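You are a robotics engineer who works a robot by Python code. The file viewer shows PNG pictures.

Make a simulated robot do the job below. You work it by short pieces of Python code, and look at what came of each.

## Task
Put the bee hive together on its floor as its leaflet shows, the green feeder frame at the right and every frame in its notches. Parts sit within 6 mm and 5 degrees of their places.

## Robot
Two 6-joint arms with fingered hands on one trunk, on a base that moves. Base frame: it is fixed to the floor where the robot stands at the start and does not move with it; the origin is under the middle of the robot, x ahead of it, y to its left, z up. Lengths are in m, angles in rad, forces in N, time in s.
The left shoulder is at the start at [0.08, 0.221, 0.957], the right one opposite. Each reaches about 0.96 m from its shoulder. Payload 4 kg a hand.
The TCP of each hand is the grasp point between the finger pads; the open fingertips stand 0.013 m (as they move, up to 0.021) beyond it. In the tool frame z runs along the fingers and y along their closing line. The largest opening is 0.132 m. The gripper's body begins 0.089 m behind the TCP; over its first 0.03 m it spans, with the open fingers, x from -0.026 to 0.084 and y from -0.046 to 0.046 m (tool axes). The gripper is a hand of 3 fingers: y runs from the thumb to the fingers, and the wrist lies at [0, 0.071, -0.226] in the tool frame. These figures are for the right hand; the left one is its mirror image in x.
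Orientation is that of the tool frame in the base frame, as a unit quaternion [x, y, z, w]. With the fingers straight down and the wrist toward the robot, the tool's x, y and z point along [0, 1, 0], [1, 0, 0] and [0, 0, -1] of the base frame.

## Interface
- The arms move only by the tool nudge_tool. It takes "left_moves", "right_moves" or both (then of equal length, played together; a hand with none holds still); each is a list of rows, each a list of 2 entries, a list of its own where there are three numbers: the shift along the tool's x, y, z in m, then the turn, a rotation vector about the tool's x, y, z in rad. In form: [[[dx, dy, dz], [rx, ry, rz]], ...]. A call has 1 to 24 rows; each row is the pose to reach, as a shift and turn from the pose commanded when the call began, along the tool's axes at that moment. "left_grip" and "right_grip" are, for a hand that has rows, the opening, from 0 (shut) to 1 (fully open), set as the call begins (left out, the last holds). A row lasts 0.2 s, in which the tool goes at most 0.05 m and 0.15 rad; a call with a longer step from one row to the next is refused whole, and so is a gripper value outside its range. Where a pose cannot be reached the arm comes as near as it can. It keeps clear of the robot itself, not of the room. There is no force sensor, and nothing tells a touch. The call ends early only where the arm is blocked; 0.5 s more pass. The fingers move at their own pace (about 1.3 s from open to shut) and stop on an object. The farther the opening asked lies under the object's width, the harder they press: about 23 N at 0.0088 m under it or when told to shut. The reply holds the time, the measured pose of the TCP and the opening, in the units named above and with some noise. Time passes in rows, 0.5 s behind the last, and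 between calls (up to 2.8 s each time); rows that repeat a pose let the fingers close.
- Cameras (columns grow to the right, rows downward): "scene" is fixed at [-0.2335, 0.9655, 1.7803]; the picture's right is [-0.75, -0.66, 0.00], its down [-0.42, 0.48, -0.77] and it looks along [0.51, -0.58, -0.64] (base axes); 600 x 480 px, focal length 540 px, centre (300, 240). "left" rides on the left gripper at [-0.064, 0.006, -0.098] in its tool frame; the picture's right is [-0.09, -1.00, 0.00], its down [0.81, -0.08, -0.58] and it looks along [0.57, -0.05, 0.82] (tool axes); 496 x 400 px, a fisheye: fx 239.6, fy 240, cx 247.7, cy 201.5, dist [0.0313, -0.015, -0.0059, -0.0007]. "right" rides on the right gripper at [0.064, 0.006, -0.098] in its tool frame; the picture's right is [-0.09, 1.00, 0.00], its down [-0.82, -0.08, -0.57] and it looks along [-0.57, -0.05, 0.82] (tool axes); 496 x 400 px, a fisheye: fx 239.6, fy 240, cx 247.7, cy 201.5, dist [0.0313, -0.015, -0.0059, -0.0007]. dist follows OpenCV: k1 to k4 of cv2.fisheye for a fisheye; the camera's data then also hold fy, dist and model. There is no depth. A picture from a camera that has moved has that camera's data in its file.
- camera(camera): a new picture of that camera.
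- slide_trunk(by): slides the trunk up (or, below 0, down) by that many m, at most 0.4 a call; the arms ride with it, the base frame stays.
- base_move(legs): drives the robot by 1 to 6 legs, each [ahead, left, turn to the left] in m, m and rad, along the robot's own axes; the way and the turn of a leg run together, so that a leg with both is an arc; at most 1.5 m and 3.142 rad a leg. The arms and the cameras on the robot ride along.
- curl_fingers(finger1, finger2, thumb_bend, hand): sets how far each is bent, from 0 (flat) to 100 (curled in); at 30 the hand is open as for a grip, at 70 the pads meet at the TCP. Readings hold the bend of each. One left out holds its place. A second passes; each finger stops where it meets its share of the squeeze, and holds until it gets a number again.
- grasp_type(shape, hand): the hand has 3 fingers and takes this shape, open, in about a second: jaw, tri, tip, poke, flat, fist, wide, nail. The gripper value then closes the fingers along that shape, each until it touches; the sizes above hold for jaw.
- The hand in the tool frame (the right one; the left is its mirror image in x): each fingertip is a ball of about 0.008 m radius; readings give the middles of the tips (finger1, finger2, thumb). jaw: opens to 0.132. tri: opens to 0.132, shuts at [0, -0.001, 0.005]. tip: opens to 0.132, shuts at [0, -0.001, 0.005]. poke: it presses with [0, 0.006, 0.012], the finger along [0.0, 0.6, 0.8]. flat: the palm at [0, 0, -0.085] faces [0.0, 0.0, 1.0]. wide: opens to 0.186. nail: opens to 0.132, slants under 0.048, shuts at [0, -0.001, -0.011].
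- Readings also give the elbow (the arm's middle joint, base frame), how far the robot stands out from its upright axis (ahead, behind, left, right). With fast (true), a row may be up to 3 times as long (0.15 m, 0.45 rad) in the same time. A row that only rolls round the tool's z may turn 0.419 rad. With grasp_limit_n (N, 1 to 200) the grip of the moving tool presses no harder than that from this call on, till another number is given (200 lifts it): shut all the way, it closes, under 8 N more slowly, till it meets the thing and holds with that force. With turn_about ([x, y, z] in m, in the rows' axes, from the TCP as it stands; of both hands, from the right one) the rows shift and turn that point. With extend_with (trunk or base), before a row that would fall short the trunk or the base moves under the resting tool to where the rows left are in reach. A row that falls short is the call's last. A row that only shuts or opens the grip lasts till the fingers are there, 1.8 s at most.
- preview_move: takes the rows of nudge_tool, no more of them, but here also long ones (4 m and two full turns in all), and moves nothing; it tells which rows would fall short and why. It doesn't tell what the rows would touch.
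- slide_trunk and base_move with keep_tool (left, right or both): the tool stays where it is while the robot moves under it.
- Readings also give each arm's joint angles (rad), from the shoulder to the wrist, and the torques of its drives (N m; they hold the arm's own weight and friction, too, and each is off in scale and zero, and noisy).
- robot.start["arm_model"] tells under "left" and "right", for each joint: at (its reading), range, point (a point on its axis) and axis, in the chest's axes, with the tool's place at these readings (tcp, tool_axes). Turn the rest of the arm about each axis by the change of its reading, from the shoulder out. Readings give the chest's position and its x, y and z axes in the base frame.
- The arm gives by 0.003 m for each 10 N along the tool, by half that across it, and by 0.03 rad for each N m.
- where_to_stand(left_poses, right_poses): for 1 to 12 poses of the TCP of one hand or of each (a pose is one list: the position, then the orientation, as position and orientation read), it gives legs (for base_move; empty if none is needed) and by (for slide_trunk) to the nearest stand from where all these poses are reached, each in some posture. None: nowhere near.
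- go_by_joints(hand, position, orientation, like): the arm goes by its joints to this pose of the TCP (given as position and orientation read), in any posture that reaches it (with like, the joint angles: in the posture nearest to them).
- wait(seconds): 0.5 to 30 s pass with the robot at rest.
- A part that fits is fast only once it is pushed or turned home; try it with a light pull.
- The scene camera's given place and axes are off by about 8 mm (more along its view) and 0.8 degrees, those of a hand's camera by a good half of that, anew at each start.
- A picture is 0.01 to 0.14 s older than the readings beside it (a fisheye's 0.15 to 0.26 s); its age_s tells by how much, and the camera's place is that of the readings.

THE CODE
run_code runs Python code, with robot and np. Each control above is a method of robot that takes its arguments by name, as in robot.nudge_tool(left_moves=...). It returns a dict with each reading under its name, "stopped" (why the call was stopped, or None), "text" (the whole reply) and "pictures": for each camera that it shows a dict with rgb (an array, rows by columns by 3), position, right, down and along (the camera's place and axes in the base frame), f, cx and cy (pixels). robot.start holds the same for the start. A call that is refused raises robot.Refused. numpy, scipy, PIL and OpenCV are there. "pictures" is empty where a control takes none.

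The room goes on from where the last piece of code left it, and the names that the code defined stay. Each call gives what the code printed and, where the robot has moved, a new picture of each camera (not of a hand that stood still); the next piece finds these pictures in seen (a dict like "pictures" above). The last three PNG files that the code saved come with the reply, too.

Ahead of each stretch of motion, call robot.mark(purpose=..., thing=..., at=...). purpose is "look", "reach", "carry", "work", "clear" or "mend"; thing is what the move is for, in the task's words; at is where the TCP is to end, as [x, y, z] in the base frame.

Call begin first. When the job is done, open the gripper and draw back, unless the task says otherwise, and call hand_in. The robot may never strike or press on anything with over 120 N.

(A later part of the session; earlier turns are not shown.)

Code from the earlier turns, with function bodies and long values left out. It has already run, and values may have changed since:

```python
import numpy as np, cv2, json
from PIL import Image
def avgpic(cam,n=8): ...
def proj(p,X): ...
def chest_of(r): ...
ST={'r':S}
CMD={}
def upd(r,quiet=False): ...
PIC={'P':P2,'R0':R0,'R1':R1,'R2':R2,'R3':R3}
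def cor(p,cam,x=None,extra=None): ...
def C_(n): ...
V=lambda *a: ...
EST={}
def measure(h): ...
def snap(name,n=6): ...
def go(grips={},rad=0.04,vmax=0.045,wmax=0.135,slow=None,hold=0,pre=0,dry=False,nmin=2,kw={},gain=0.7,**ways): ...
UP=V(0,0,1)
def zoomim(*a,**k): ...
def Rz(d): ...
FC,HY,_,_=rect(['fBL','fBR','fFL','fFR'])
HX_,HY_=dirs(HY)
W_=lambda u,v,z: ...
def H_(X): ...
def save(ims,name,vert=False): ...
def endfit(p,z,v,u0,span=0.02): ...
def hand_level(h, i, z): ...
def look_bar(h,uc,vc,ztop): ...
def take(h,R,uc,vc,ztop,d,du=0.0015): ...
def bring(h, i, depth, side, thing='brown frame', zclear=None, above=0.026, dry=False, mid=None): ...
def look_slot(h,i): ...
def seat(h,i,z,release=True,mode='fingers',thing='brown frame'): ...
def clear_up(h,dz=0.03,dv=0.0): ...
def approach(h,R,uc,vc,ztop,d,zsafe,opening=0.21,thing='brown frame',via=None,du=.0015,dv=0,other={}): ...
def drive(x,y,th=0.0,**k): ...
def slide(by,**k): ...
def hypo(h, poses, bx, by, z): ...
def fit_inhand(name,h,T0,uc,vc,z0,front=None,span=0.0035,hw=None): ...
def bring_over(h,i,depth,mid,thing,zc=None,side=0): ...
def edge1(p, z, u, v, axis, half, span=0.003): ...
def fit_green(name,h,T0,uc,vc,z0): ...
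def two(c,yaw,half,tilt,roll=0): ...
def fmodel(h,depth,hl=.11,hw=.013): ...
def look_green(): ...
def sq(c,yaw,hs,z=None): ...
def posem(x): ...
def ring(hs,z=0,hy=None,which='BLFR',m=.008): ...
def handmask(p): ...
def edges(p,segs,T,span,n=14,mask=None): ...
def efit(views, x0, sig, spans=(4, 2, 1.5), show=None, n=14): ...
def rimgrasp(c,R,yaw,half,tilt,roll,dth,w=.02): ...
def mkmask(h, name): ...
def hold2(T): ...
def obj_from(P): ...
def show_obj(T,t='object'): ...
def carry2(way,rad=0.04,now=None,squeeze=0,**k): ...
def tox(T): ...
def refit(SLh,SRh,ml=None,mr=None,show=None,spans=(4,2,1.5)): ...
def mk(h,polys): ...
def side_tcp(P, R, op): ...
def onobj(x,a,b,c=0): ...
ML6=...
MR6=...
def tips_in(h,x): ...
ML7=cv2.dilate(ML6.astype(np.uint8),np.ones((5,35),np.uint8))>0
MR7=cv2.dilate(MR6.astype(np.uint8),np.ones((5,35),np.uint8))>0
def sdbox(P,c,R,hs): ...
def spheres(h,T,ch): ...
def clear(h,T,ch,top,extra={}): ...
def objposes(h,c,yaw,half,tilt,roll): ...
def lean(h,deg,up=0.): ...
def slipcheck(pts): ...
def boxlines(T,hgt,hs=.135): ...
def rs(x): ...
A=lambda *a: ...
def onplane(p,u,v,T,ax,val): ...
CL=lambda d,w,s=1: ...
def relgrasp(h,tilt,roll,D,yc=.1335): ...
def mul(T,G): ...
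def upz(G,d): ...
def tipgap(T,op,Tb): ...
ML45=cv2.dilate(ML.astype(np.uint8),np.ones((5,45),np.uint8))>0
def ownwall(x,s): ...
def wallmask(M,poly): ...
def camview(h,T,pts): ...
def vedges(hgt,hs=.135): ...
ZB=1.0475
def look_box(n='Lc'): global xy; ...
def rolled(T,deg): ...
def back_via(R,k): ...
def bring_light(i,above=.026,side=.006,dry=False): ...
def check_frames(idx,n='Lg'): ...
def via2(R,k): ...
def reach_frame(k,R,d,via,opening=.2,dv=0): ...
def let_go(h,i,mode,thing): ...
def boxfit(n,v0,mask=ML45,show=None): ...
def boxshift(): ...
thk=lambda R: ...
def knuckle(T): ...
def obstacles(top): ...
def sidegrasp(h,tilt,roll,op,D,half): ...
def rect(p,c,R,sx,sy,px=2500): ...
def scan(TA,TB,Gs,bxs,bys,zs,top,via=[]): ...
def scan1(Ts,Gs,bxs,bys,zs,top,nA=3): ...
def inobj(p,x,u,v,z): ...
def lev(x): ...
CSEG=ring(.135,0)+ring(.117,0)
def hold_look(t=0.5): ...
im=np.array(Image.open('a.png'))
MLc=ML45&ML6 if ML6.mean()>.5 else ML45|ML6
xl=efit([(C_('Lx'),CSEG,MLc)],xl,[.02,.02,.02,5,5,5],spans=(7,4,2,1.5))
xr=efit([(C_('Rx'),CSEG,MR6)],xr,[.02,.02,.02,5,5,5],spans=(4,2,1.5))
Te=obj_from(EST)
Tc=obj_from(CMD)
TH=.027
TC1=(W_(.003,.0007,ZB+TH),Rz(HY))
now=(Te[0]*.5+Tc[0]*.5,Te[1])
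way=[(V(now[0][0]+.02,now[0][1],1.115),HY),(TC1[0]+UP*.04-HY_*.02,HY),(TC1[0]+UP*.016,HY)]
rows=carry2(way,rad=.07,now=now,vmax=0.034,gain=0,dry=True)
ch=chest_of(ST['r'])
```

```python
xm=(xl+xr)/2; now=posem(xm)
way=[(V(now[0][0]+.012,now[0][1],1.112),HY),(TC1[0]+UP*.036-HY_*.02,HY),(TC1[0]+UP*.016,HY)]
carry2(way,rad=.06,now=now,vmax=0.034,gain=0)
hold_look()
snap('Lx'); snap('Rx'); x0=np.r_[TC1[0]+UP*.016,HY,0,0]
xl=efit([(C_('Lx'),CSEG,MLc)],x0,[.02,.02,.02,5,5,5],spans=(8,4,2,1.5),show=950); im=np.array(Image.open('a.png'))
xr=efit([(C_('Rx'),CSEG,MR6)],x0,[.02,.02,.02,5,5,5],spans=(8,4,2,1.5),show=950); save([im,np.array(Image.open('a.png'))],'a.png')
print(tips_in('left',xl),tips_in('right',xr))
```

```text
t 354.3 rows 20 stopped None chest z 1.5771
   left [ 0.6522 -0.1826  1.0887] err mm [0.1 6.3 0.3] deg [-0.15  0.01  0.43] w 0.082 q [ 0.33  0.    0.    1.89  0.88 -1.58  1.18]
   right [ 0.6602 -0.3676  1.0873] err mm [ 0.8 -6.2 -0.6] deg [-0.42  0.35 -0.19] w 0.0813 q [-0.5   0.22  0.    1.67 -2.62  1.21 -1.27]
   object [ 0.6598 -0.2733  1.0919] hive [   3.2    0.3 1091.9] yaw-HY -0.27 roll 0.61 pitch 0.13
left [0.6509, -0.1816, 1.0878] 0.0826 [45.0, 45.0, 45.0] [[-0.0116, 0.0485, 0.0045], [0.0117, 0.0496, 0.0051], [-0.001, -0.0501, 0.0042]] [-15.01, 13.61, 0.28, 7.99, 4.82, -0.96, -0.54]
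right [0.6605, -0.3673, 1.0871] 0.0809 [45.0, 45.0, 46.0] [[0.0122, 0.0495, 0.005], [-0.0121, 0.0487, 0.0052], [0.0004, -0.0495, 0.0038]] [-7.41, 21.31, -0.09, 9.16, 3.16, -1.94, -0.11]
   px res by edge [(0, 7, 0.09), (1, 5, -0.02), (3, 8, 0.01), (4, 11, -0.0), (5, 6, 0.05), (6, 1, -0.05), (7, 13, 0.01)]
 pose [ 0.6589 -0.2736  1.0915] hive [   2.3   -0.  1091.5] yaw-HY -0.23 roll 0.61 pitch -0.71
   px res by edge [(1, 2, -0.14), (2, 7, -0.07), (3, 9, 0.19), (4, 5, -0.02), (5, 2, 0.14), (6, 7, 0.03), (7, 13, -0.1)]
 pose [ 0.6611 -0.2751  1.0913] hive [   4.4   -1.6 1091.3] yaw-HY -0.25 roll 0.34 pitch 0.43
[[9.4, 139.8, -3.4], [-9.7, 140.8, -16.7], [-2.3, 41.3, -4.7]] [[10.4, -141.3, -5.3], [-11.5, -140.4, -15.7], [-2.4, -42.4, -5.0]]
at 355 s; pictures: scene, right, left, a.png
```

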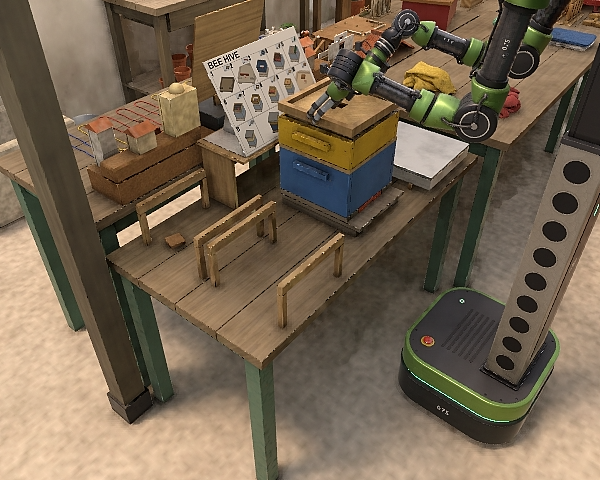

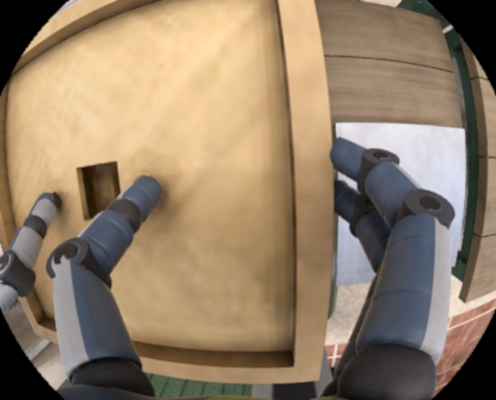

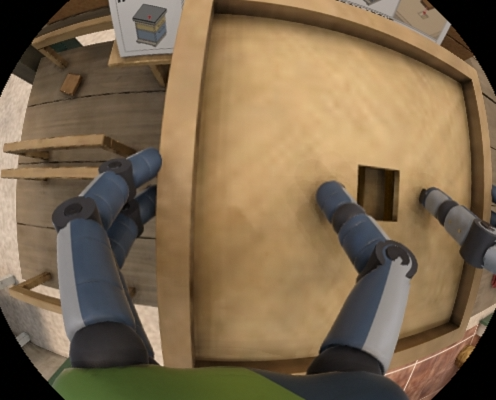

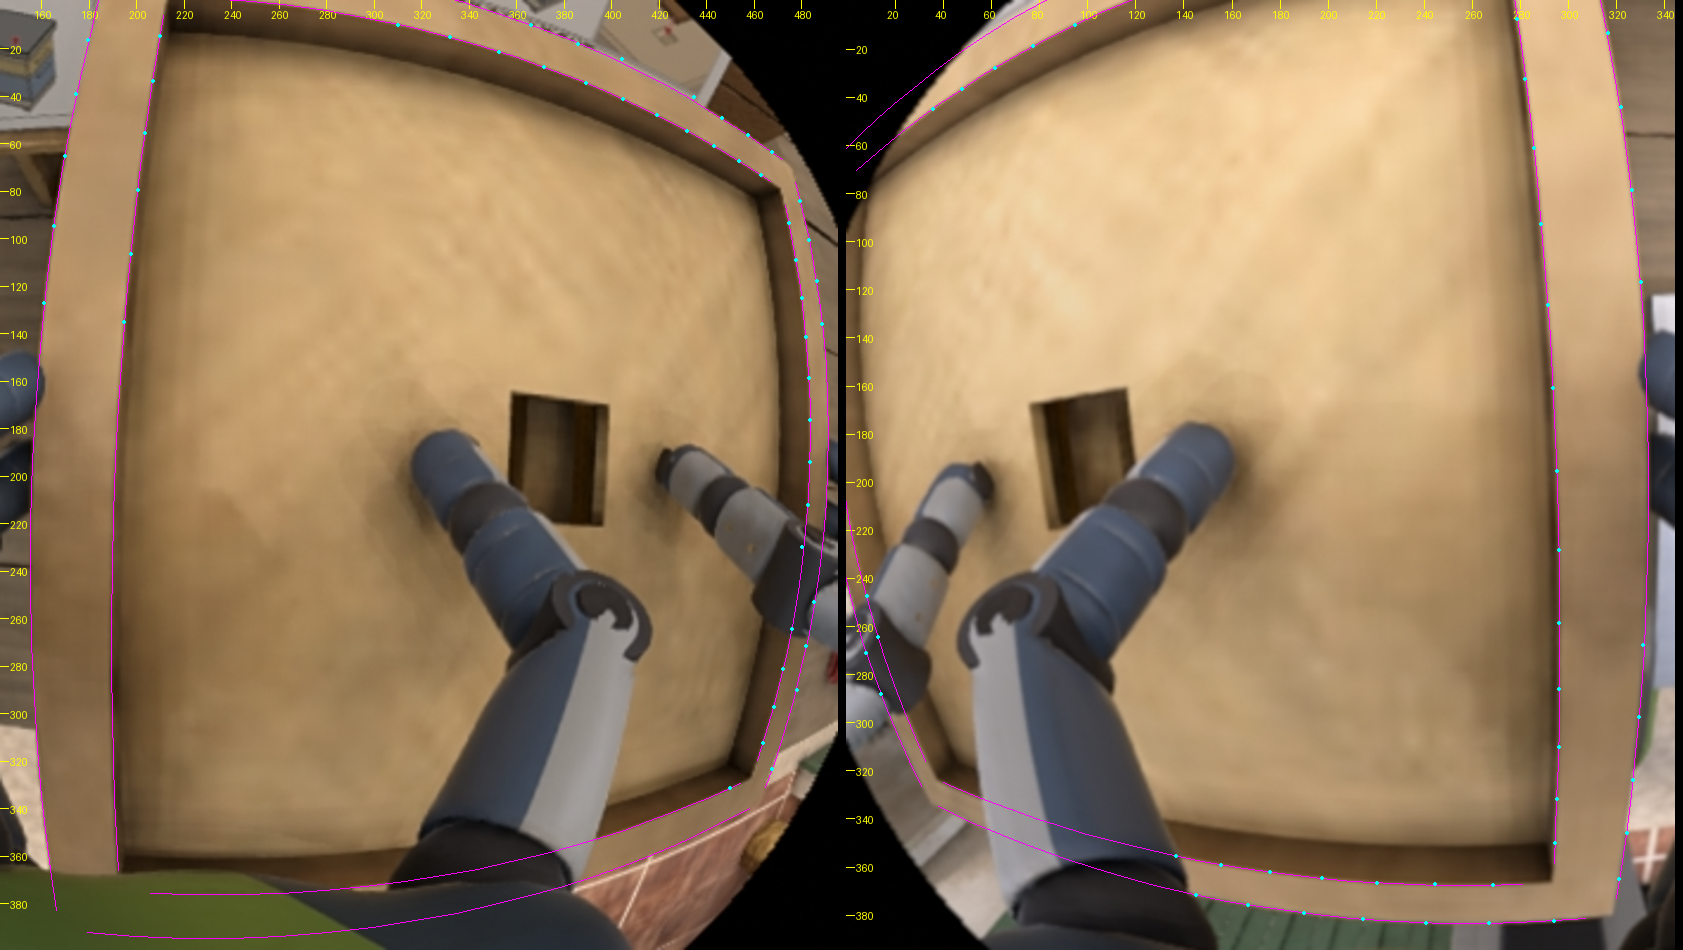

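```python
p=cor(avgpic('scene',16),'scene'); PIC['S355']=p
xm=(xl+xr)/2; c,R=posem(xm)
L=[(c+R@a,c+R@b) for a,b in ring(.135,0,which='LF',m=0)+ring(.135,-.027,which='LF',m=0)]
cb=W_(.004,.001,ZB); L+=[(cb+Rz(HY)@a,cb+Rz(HY)@b) for a,b in ring(.135,0,which='LF',m=0)]
for sx,sy in ((1,1),(-1,1),(-1,-1)): L.append((cb+Rz(HY)@V(sx*.135,sy*.135,0),cb+Rz(HY)@V(sx*.135,sy*.135,-.08)))
save([zoomim(p,270,75,410,185,7,'',lines=L,grid=20),zoomim(p,270,75,410,185,7,'',grid=20)],'a.png')
```

```text
at 355 s; pictures: a.png
```

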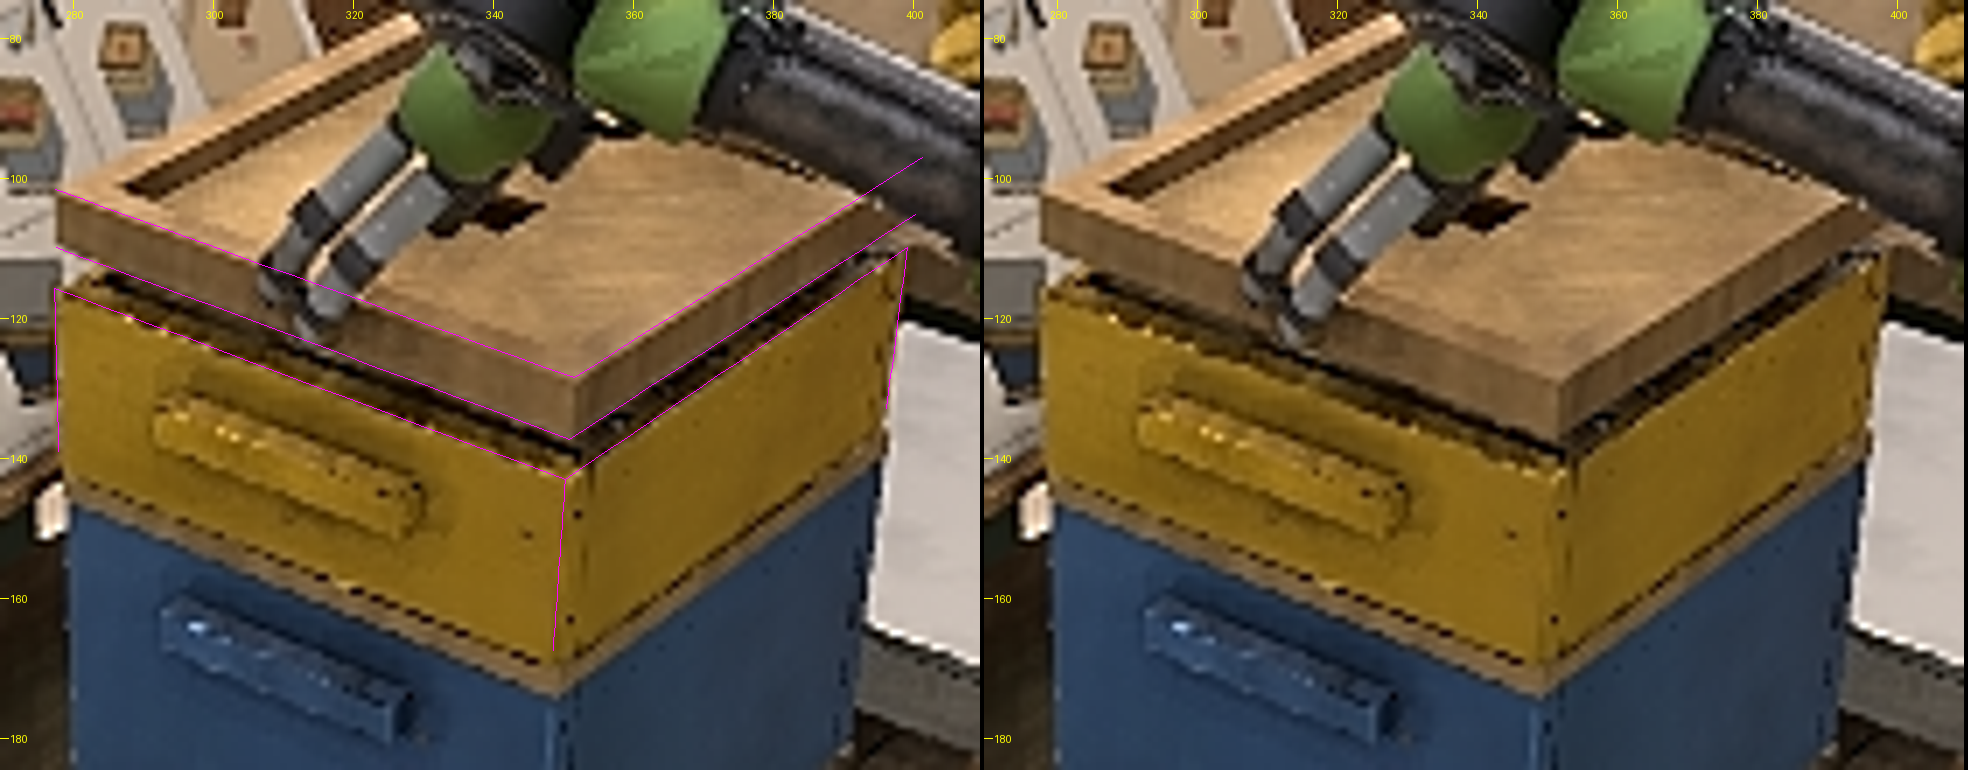

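```python
xm=(xl+xr)/2; xm[5]=0; now=posem(xm)
tgt=W_(.0028,.0005,ZB+.027-.0008)
carry2([(tgt+UP*.007,HY),(tgt,HY)],rad=.004,now=now,vmax=0.006,gain=0)
r=ST['r']; print(r['left_joint torques'],r['right_joint torques'],r['left_fingertips'],r['right_fingertips'])
snap('Lx'); snap('Rx'); x0=np.r_[tgt,HY,0,0]
xl=efit([(C_('Lx'),CSEG,MLc)],x0,[.02,.02,.02,5,5,5],spans=(8,4,2,1.5))
xr=efit([(C_('Rx'),CSEG,MR6)],x0,[.02,.02,.02,5,5,5],spans=(8,4,2,1.5))
print(tips_in('left',xl),tips_in('right',xr))
p=cor(avgpic('scene',16),'scene'); save([zoomim(p,270,75,410,185,9,'',grid=20)],'a.png')
```

```text
t 356.0 rows 4 stopped None chest z 1.5771
   left [ 0.651  -0.181   1.0694] err mm [-0.1  6.7 -0.6] deg [ 0.31 -0.1   0.67] w 0.0826 q [ 0.34 -0.01  0.    1.85  0.88 -1.54  1.14]
   right [ 0.6608 -0.3659  1.0712] err mm [ 1.6 -5.7  0.2] deg [-0.51  0.42 -0.25] w 0.0806 q [-0.51  0.21  0.    1.63 -2.62  1.18 -1.3 ]
   object [ 0.6595 -0.2715  1.0742] hive [   2.9    2.1 1074.2] yaw-HY 0.27 roll -0.38 pitch 0.10
[-15.48, 11.4, 0.27, 8.08, 4.83, -1.13, -0.57] [-8.32, 21.39, -0.38, 8.51, 3.31, -1.83, 0.06] [[-0.0116, 0.0485, 0.0045], [0.0117, 0.0496, 0.0051], [-0.001, -0.0501, 0.0042]] [[0.0122, 0.0495, 0.005], [-0.0121, 0.0487, 0.0052], [0.0004, -0.0495, 0.0038]]
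   px res by edge [(0, 8, 0.01), (1, 5, -0.02), (2, 2, -0.02), (3, 8, 0.01), (4, 11, 0.0), (5, 6, 0.01), (6, 2, 0.03), (7, 12, 0.01)]
 pose [ 0.6587 -0.2724  1.0731] hive [   2.1    1.2 1073.1] yaw-HY 0.19 roll 0.20 pitch -0.73
   px res by edge [(1, 2, 0.2), (2, 7, -0.07), (3, 9, -0.02), (4, 5, 0.03), (5, 2, 0.17), (6, 7, 0.09), (7, 13, 0.02)]
 pose [ 0.6602 -0.2737  1.0749] hive [   3.5   -0.1 1074.9] yaw-HY 0.26 roll -0.36 pitch 0.28
[[9.1, 139.8, -3.2], [-10.0, 140.9, -16.6], [-2.5, 41.4, -5.0]] [[10.8, -141.5, -5.9], [-11.2, -140.4, -16.3], [-1.5, -42.5, -5.3]]
at 356 s; pictures: scene, right, left, a.png
```

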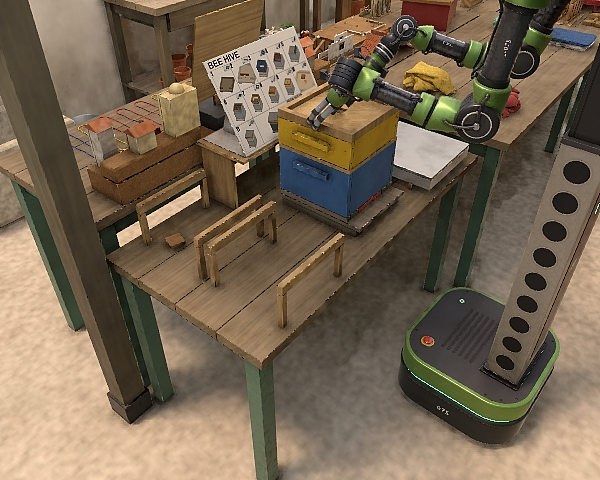

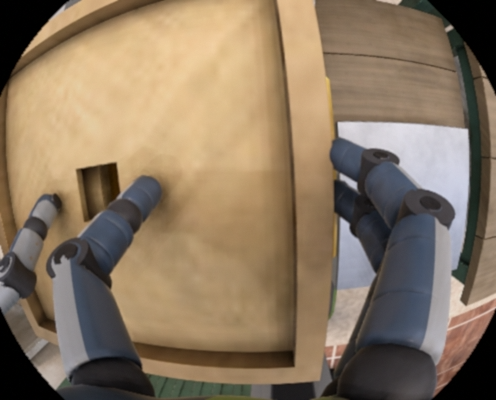

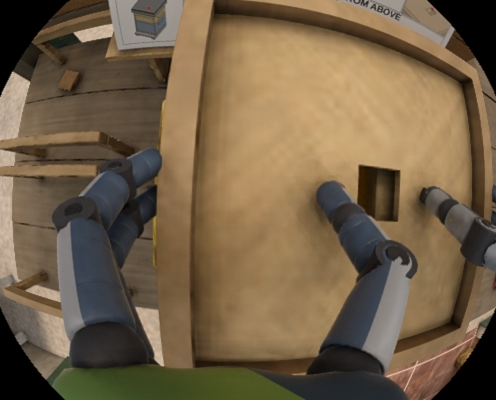

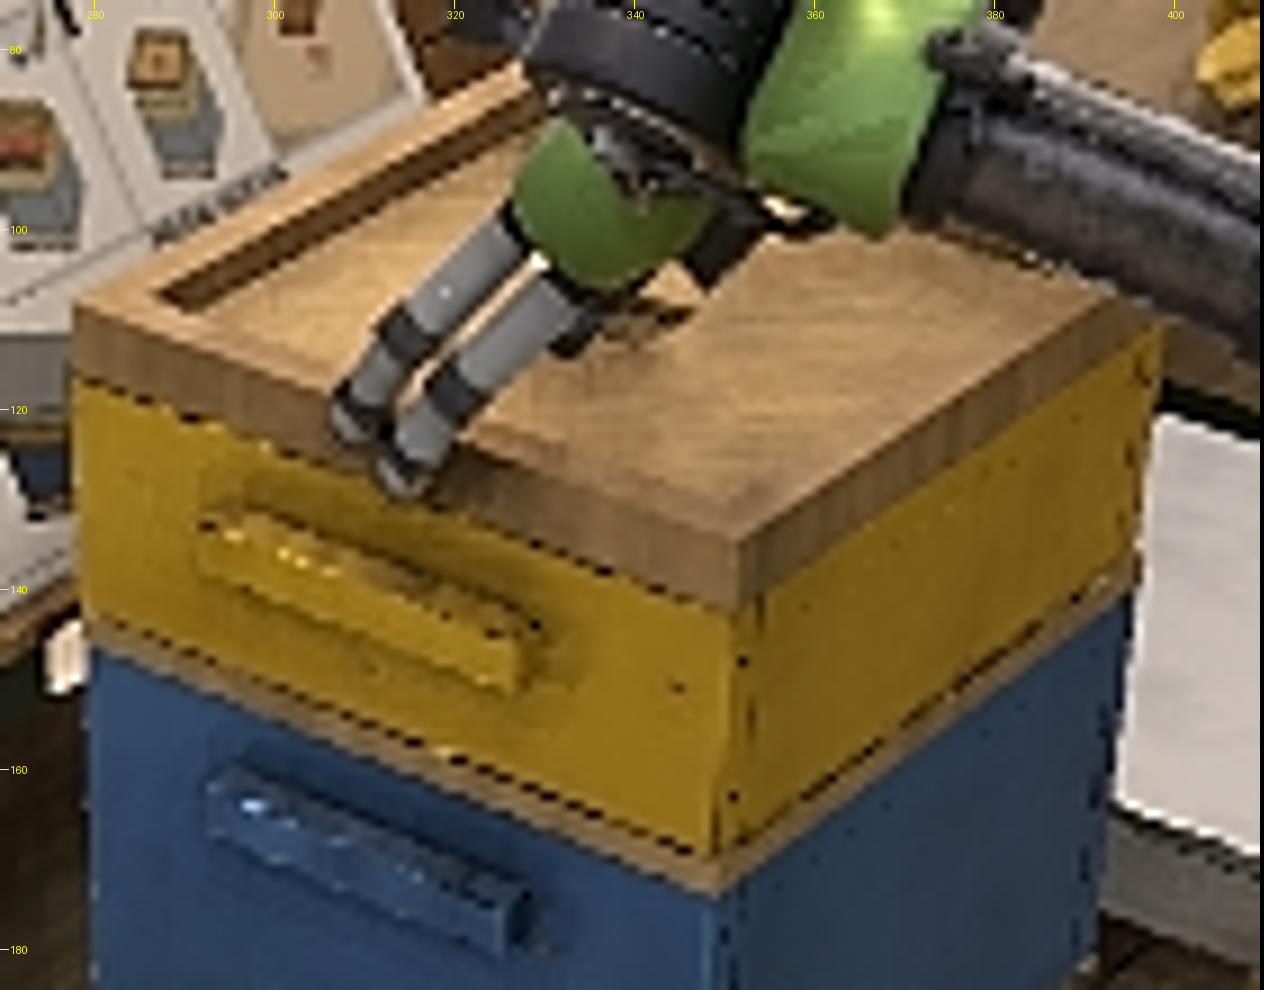

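```python
robot.mark(purpose='clear',thing='crown board',at=[float(v) for v in (CMD['left'][0]+HY_*.02+UP*.05).round(3)])
w={h:[(CMD[h][0]+HY_*s*.018-UP*.0007,CMD[h][1]),(CMD[h][0]+HY_*s*.02+UP*.05,CMD[h][1])] for h,s in (('left',1),('right',-1))}
go(**w,rad=.003,grips={'left':.72,'right':.72},slow=lambda h,i,p:.005 if i<35 else .02,gain=1.0)
snap('Lx'); snap('Rx')
xl=efit([(C_('Lx'),CSEG,ML7)],x0,[.02,.02,.02,5,2,2],spans=(8,4,2,1.5),show=950); im=np.array(Image.open('a.png'))
xr=efit([(C_('Rx'),CSEG,MR7)],x0,[.02,.02,.02,5,2,2],spans=(8,4,2,1.5),show=950); save([im,np.array(Image.open('a.png'))],'a.png')
PIC['Lcr']=PIC['Lx']; PIC['Rcr']=PIC['Rx']
p=cor(avgpic('scene',16),'scene'); save([zoomim(p,270,75,410,185,9,'',grid=20)],'b.png')
```

```text
t 358.8 rows 8 stopped None chest z 1.5771
   left [ 0.6496 -0.1662  1.1197] err mm [-0.9  1.5 -0.3] deg [ 0.   -0.12  0.23] w 0.096 q [ 0.38  0.03  0.    1.95  0.9  -1.67  1.22]
   right [ 0.6628 -0.3819  1.1212] err mm [ 3.  -1.8  0.2] deg [0.1  0.42 0.11] w 0.0939 q [-0.47  0.22  0.    1.76 -2.62  1.32 -1.26]
   px res by edge [(0, 14, 0.0), (1, 10, 0.08), (2, 5, -0.09), (3, 10, 0.11), (4, 14, -0.01), (5, 14, -0.1), (6, 5, 0.1), (7, 9, -0.1)]
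 pose [ 0.6599 -0.2718  1.0749] hive [   3.3    1.8 1074.9] yaw-HY 0.12 roll -0.12 pitch -0.16
   px res by edge [(0, 11, 0.1), (1, 8, -0.08), (2, 6, -0.28), (3, 11, -0.1), (4, 14, -0.06), (5, 8, 0.11), (6, 6, 0.21), (7, 14, 0.06)]
 pose [ 0.6598 -0.2742  1.075 ] hive [   3.1   -0.6 1075. ] yaw-HY 0.31 roll -0.07 pitch 0.26
at 359 s; pictures: scene, right, left, a.png, b.png
```

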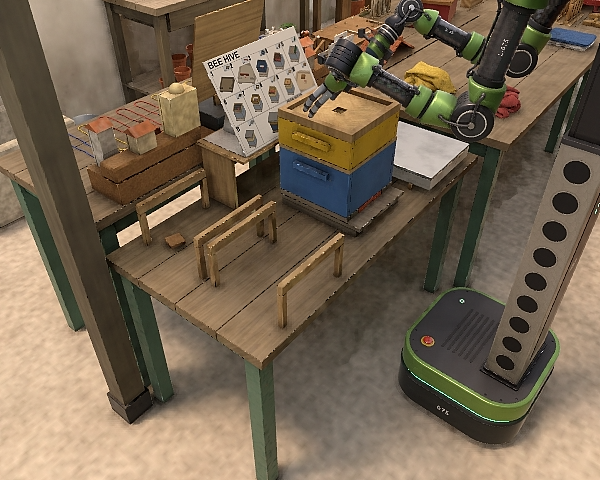

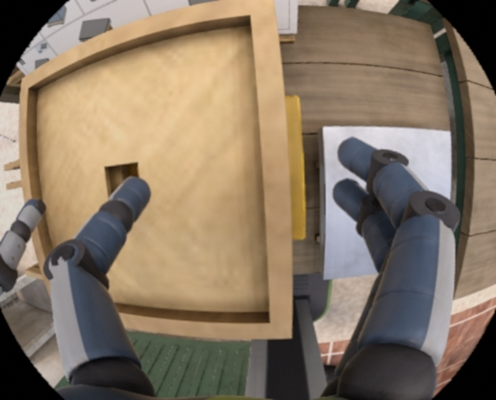

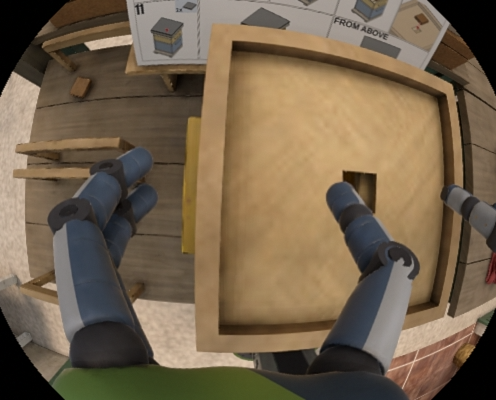

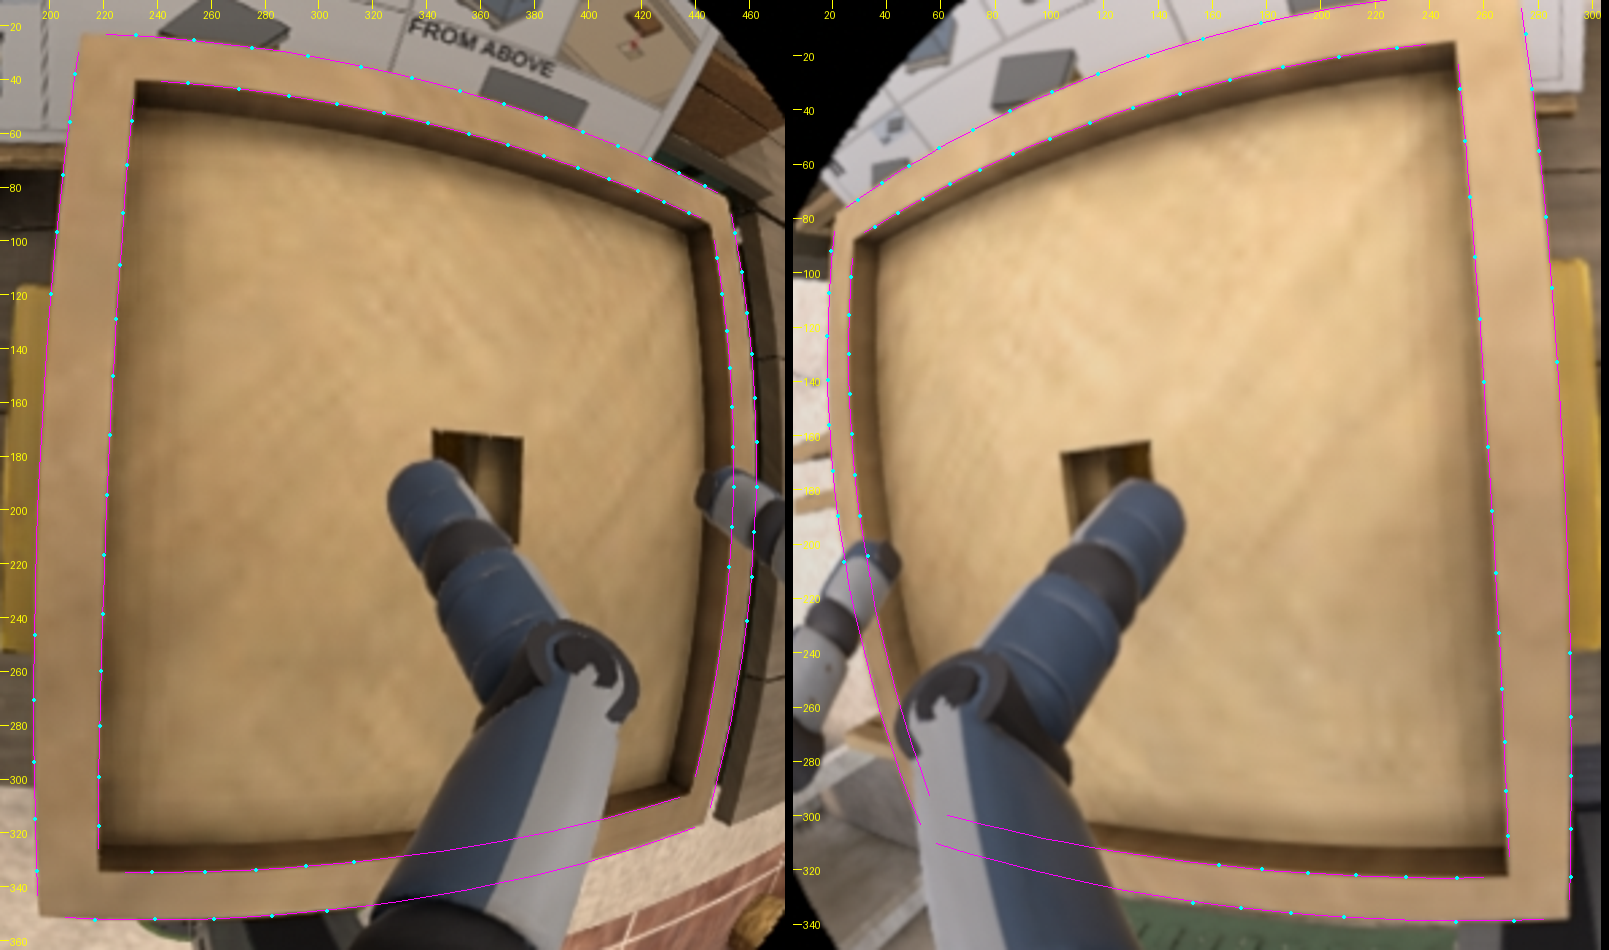

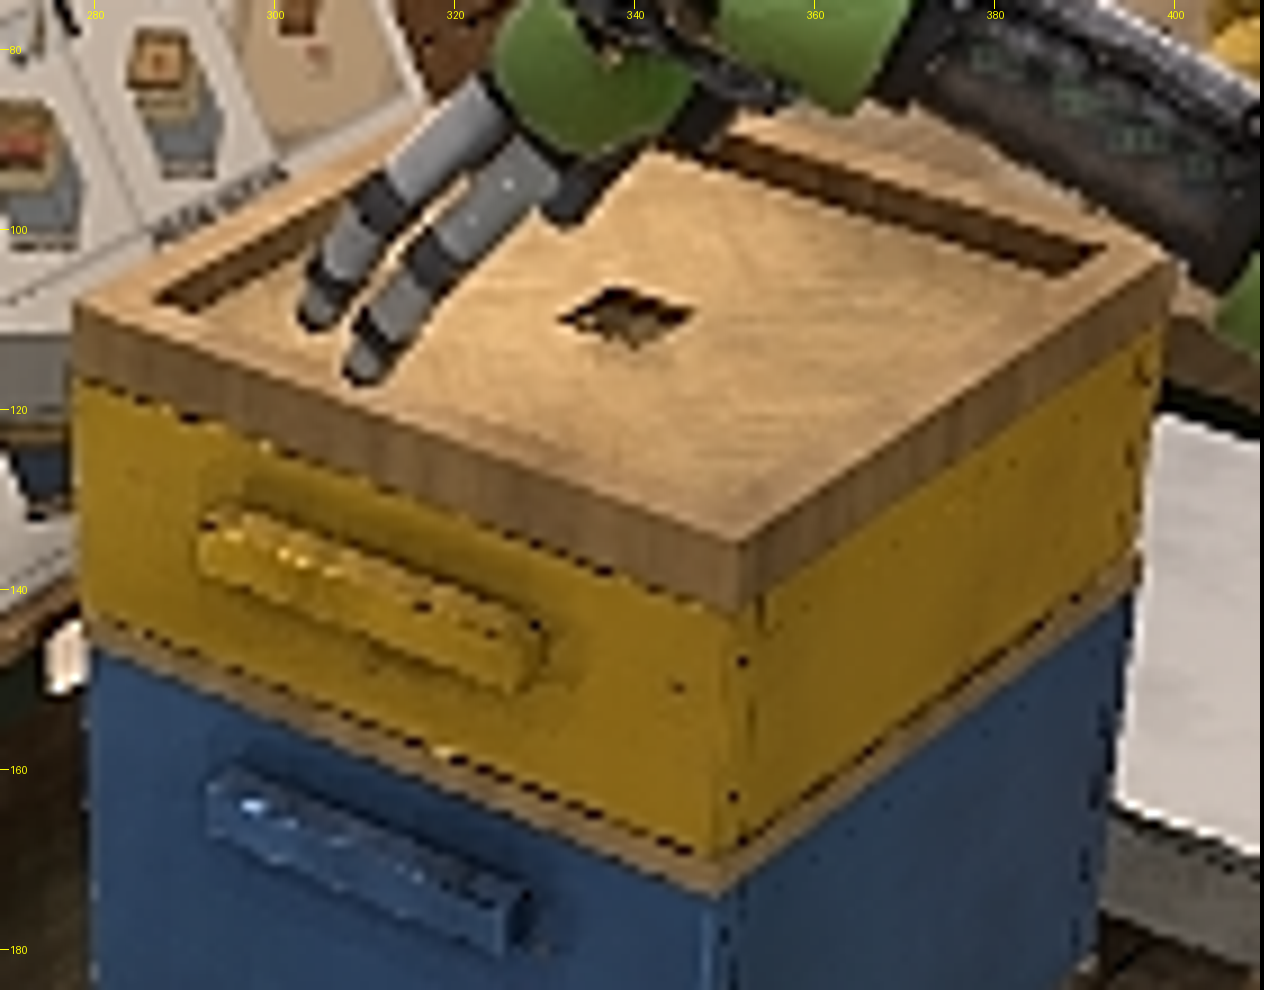

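```python
CROWN=np.r_[W_(.0032,.0006,1.075),HY+.2,0,0]; PIC['S359']=p
ims=[]; c0=V(.90,.245,.73)
for k in ['Lcov1','Lcov2','Lcov3','Lcov4','Lcr','S359']:
    P=C_(k) if k[0]=='L' else PIC[k]; u,v=proj(P,c0); print(k,P['position'],u,v)
    u=int(np.clip(u,30,P['rgb'].shape[1]-30)); v=int(np.clip(v,30,P['rgb'].shape[0]-30))
    ims.append(zoomim(P,u-30,v-30,u+30,v+30,10.5,'',grid=10,gain=1.4,pts=[c0]))
save([np.hstack(ims[:3]),np.hstack(ims[3:])],'a.png',vert=True)
```

```text
Lcov1 [0.8961 0.1917 1.0124] 207.7478137026711 75.72728196524419
Lcov2 [0.8943 0.1887 0.9942] 201.9964330530675 73.52060427768926
Lcov3 [0.8963 0.1473 1.0112] 168.01922805280316 72.72847174856244
Lcov4 [0.8999 0.0856 0.9942] 120.95731083909232 73.2014895780319
Lcr [ 0.6468 -0.1578  1.2427] 80.37822075467739 86.13065969332216
S359 [-0.2463  0.9819  1.7982] 172.2669544916681 240.61329771894452
at 359 s; pictures: a.png
```

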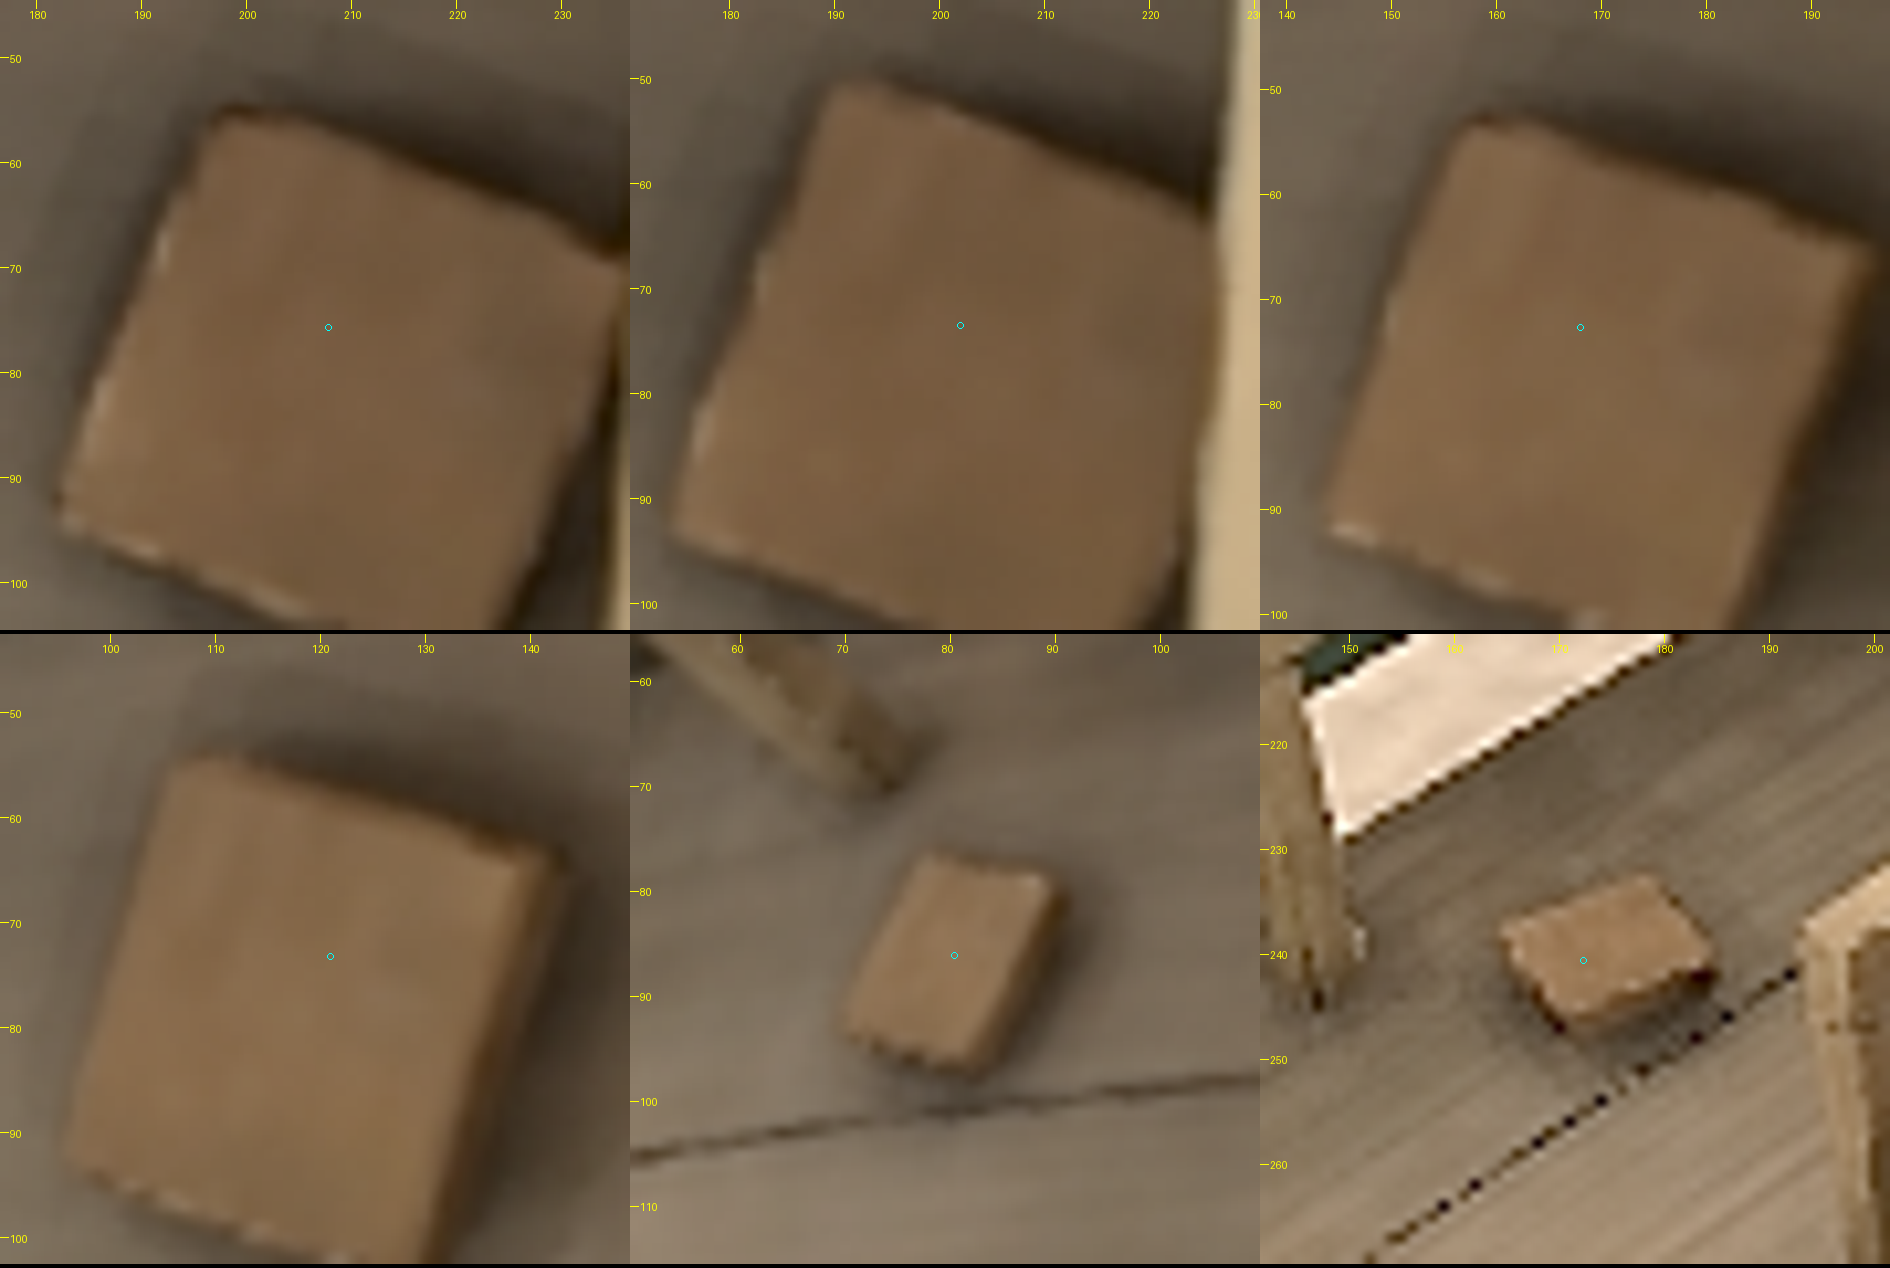

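```python
views=[(C_(k),) for k in ['Lcov1','Lcov3','Lcov4','Lcr']]
for hs in (.024,.025,.026,.027):
    sg=ring(hs,0,m=.004); print(hs)
    x=efit([(C_('Lcov1'),ring(hs,0,which='BLF',m=.004)),(C_('Lcov3'),ring(hs,0,which='BLF',m=.004)),(C_('Lcov4'),ring(hs,0,which='BLF',m=.004)),(C_('Lcr'),ring(hs,0,which='BL',m=.004)),(PIC['S359'],ring(hs,0,which='BR',m=.004))],[.896,.243,.734,-15,0,0],[.05,.05,.05,20,.3,.3],spans=(4,2,1.5),n=8)
hs=.025
x=efit([(C_('Lcov1'),ring(hs,0,which='BLF',m=.004)),(C_('Lcov3'),ring(hs,0,which='BLF',m=.004)),(C_('Lcov4'),ring(hs,0,which='BLF',m=.004)),(C_('Lcr'),ring(hs,0,which='BL',m=.004)),(PIC['S359'],ring(hs,0,which='BR',m=.004))],[.896,.243,.734,-15,0,0],[.05,.05,.05,20,.3,.3],spans=(4,2,1.5),n=8)
COV=x; c,R=posem(x); L=[(c+R@a,c+R@b) for a,b in ring(hs,0,m=0)+ring(hs,-.008,which='R',m=0)]
ims=[]
for k in ['Lcov1','Lcov2','Lcov3','Lcov4','Lcr','S359']:
    P=C_(k) if k[0]=='L' else PIC[k]; u,v=proj(P,c).astype(int)
    ims.append(zoomim(P,u-35,v-35,u+35,v+35,9,'',grid=10,gain=1.4,lines=L))
save([np.hstack(ims[:3]),np.hstack(ims[3:])],'a.png',vert=True)
P=PIC['S359']; L=[(W_(u,.30,.872),W_(u,.56,.872)) for u in (.07,.09,.31,.33)]
save([zoomim(P,110,150,300,300,5,'',lines=L,grid=20),zoomim(C_('Lcr'),0,0,190,200,4,'',lines=L,grid=20)],'b.png')
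```

```text
0.024
   px res by edge [(0, 8, 1.02), (1, 8, -0.22), (2, 8, -0.21)]
   px res by edge [(0, 8, 0.67), (1, 8, 0.41), (2, 8, -0.15)]
   px res by edge [(0, 8, 0.39), (2, 7, -1.09)]
   px res by edge [(0, 8, 0.71), (1, 8, -0.0)]
   px res by edge [(0, 8, -0.25), (1, 8, 0.09)]
 pose [0.8931 0.2417 0.7395] hive [253.6 507.2 739.5] yaw-HY -18.64 roll -0.00 pitch 0.02
0.025
   px res by edge [(0, 7, 0.02), (1, 8, -0.0), (2, 8, 0.31)]
   px res by edge [(0, 8, -0.47), (1, 8, 0.31), (2, 8, 0.27)]
   px res by edge [(0, 7, -0.68), (2, 8, -0.83)]
   px res by edge [(0, 8, 0.47), (1, 7, -0.3)]
   px res by edge [(0, 8, -0.09), (1, 8, -0.1)]
 pose [0.8932 0.2413 0.7377] hive [253.6 506.8 737.7] yaw-HY -18.35 roll 0.00 pitch -0.00
0.026
   px res by edge [(0, 7, -0.53), (1, 8, 0.08), (2, 4, 0.98)]
   px res by edge [(0, 6, -0.84), (1, 8, 0.11), (2, 5, 1.09)]
   px res by edge [(0, 5, -1.23), (2, 8, 0.12)]
   px res by edge [(0, 8, 0.41), (1, 7, -0.45)]
   px res by edge [(0, 8, 0.13), (1, 8, -0.35)]
 pose [0.8926 0.2409 0.7364] hive [253.  506.4 736.4] yaw-HY -17.43 roll 0.01 pitch -0.02
0.027
   px res by edge [(0, 6, 0.78), (1, 7, 0.1), (2, 8, -0.03)]
   px res by edge [(0, 2, 0.8), (1, 8, 0.17), (2, 8, -0.01)]
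   px res by edge [(0, 3, 0.57), (2, 5, -1.21)]
   px res by edge [(0, 8, -0.57), (1, 8, -0.8)]
   px res by edge [(0, 8, 0.0), (1, 8, -0.52)]
 pose [0.8946 0.2399 0.7344] hive [254.9 505.3 734.4] yaw-HY -18.89 roll 0.00 pitch 0.01
   px res by edge [(0, 7, 0.02), (1, 8, -0.0), (2, 8, 0.31)]
   px res by edge [(0, 8, -0.47), (1, 8, 0.31), (2, 8, 0.27)]
   px res by edge [(0, 7, -0.68), (2, 8, -0.83)]
   px res by edge [(0, 8, 0.47), (1, 7, -0.3)]
   px res by edge [(0, 8, -0.09), (1, 8, -0.1)]
 pose [0.8932 0.2413 0.7377] hive [253.6 506.8 737.7] yaw-HY -18.35 roll 0.00 pitch -0.00
at 359 s; pictures: a.png, b.png
```

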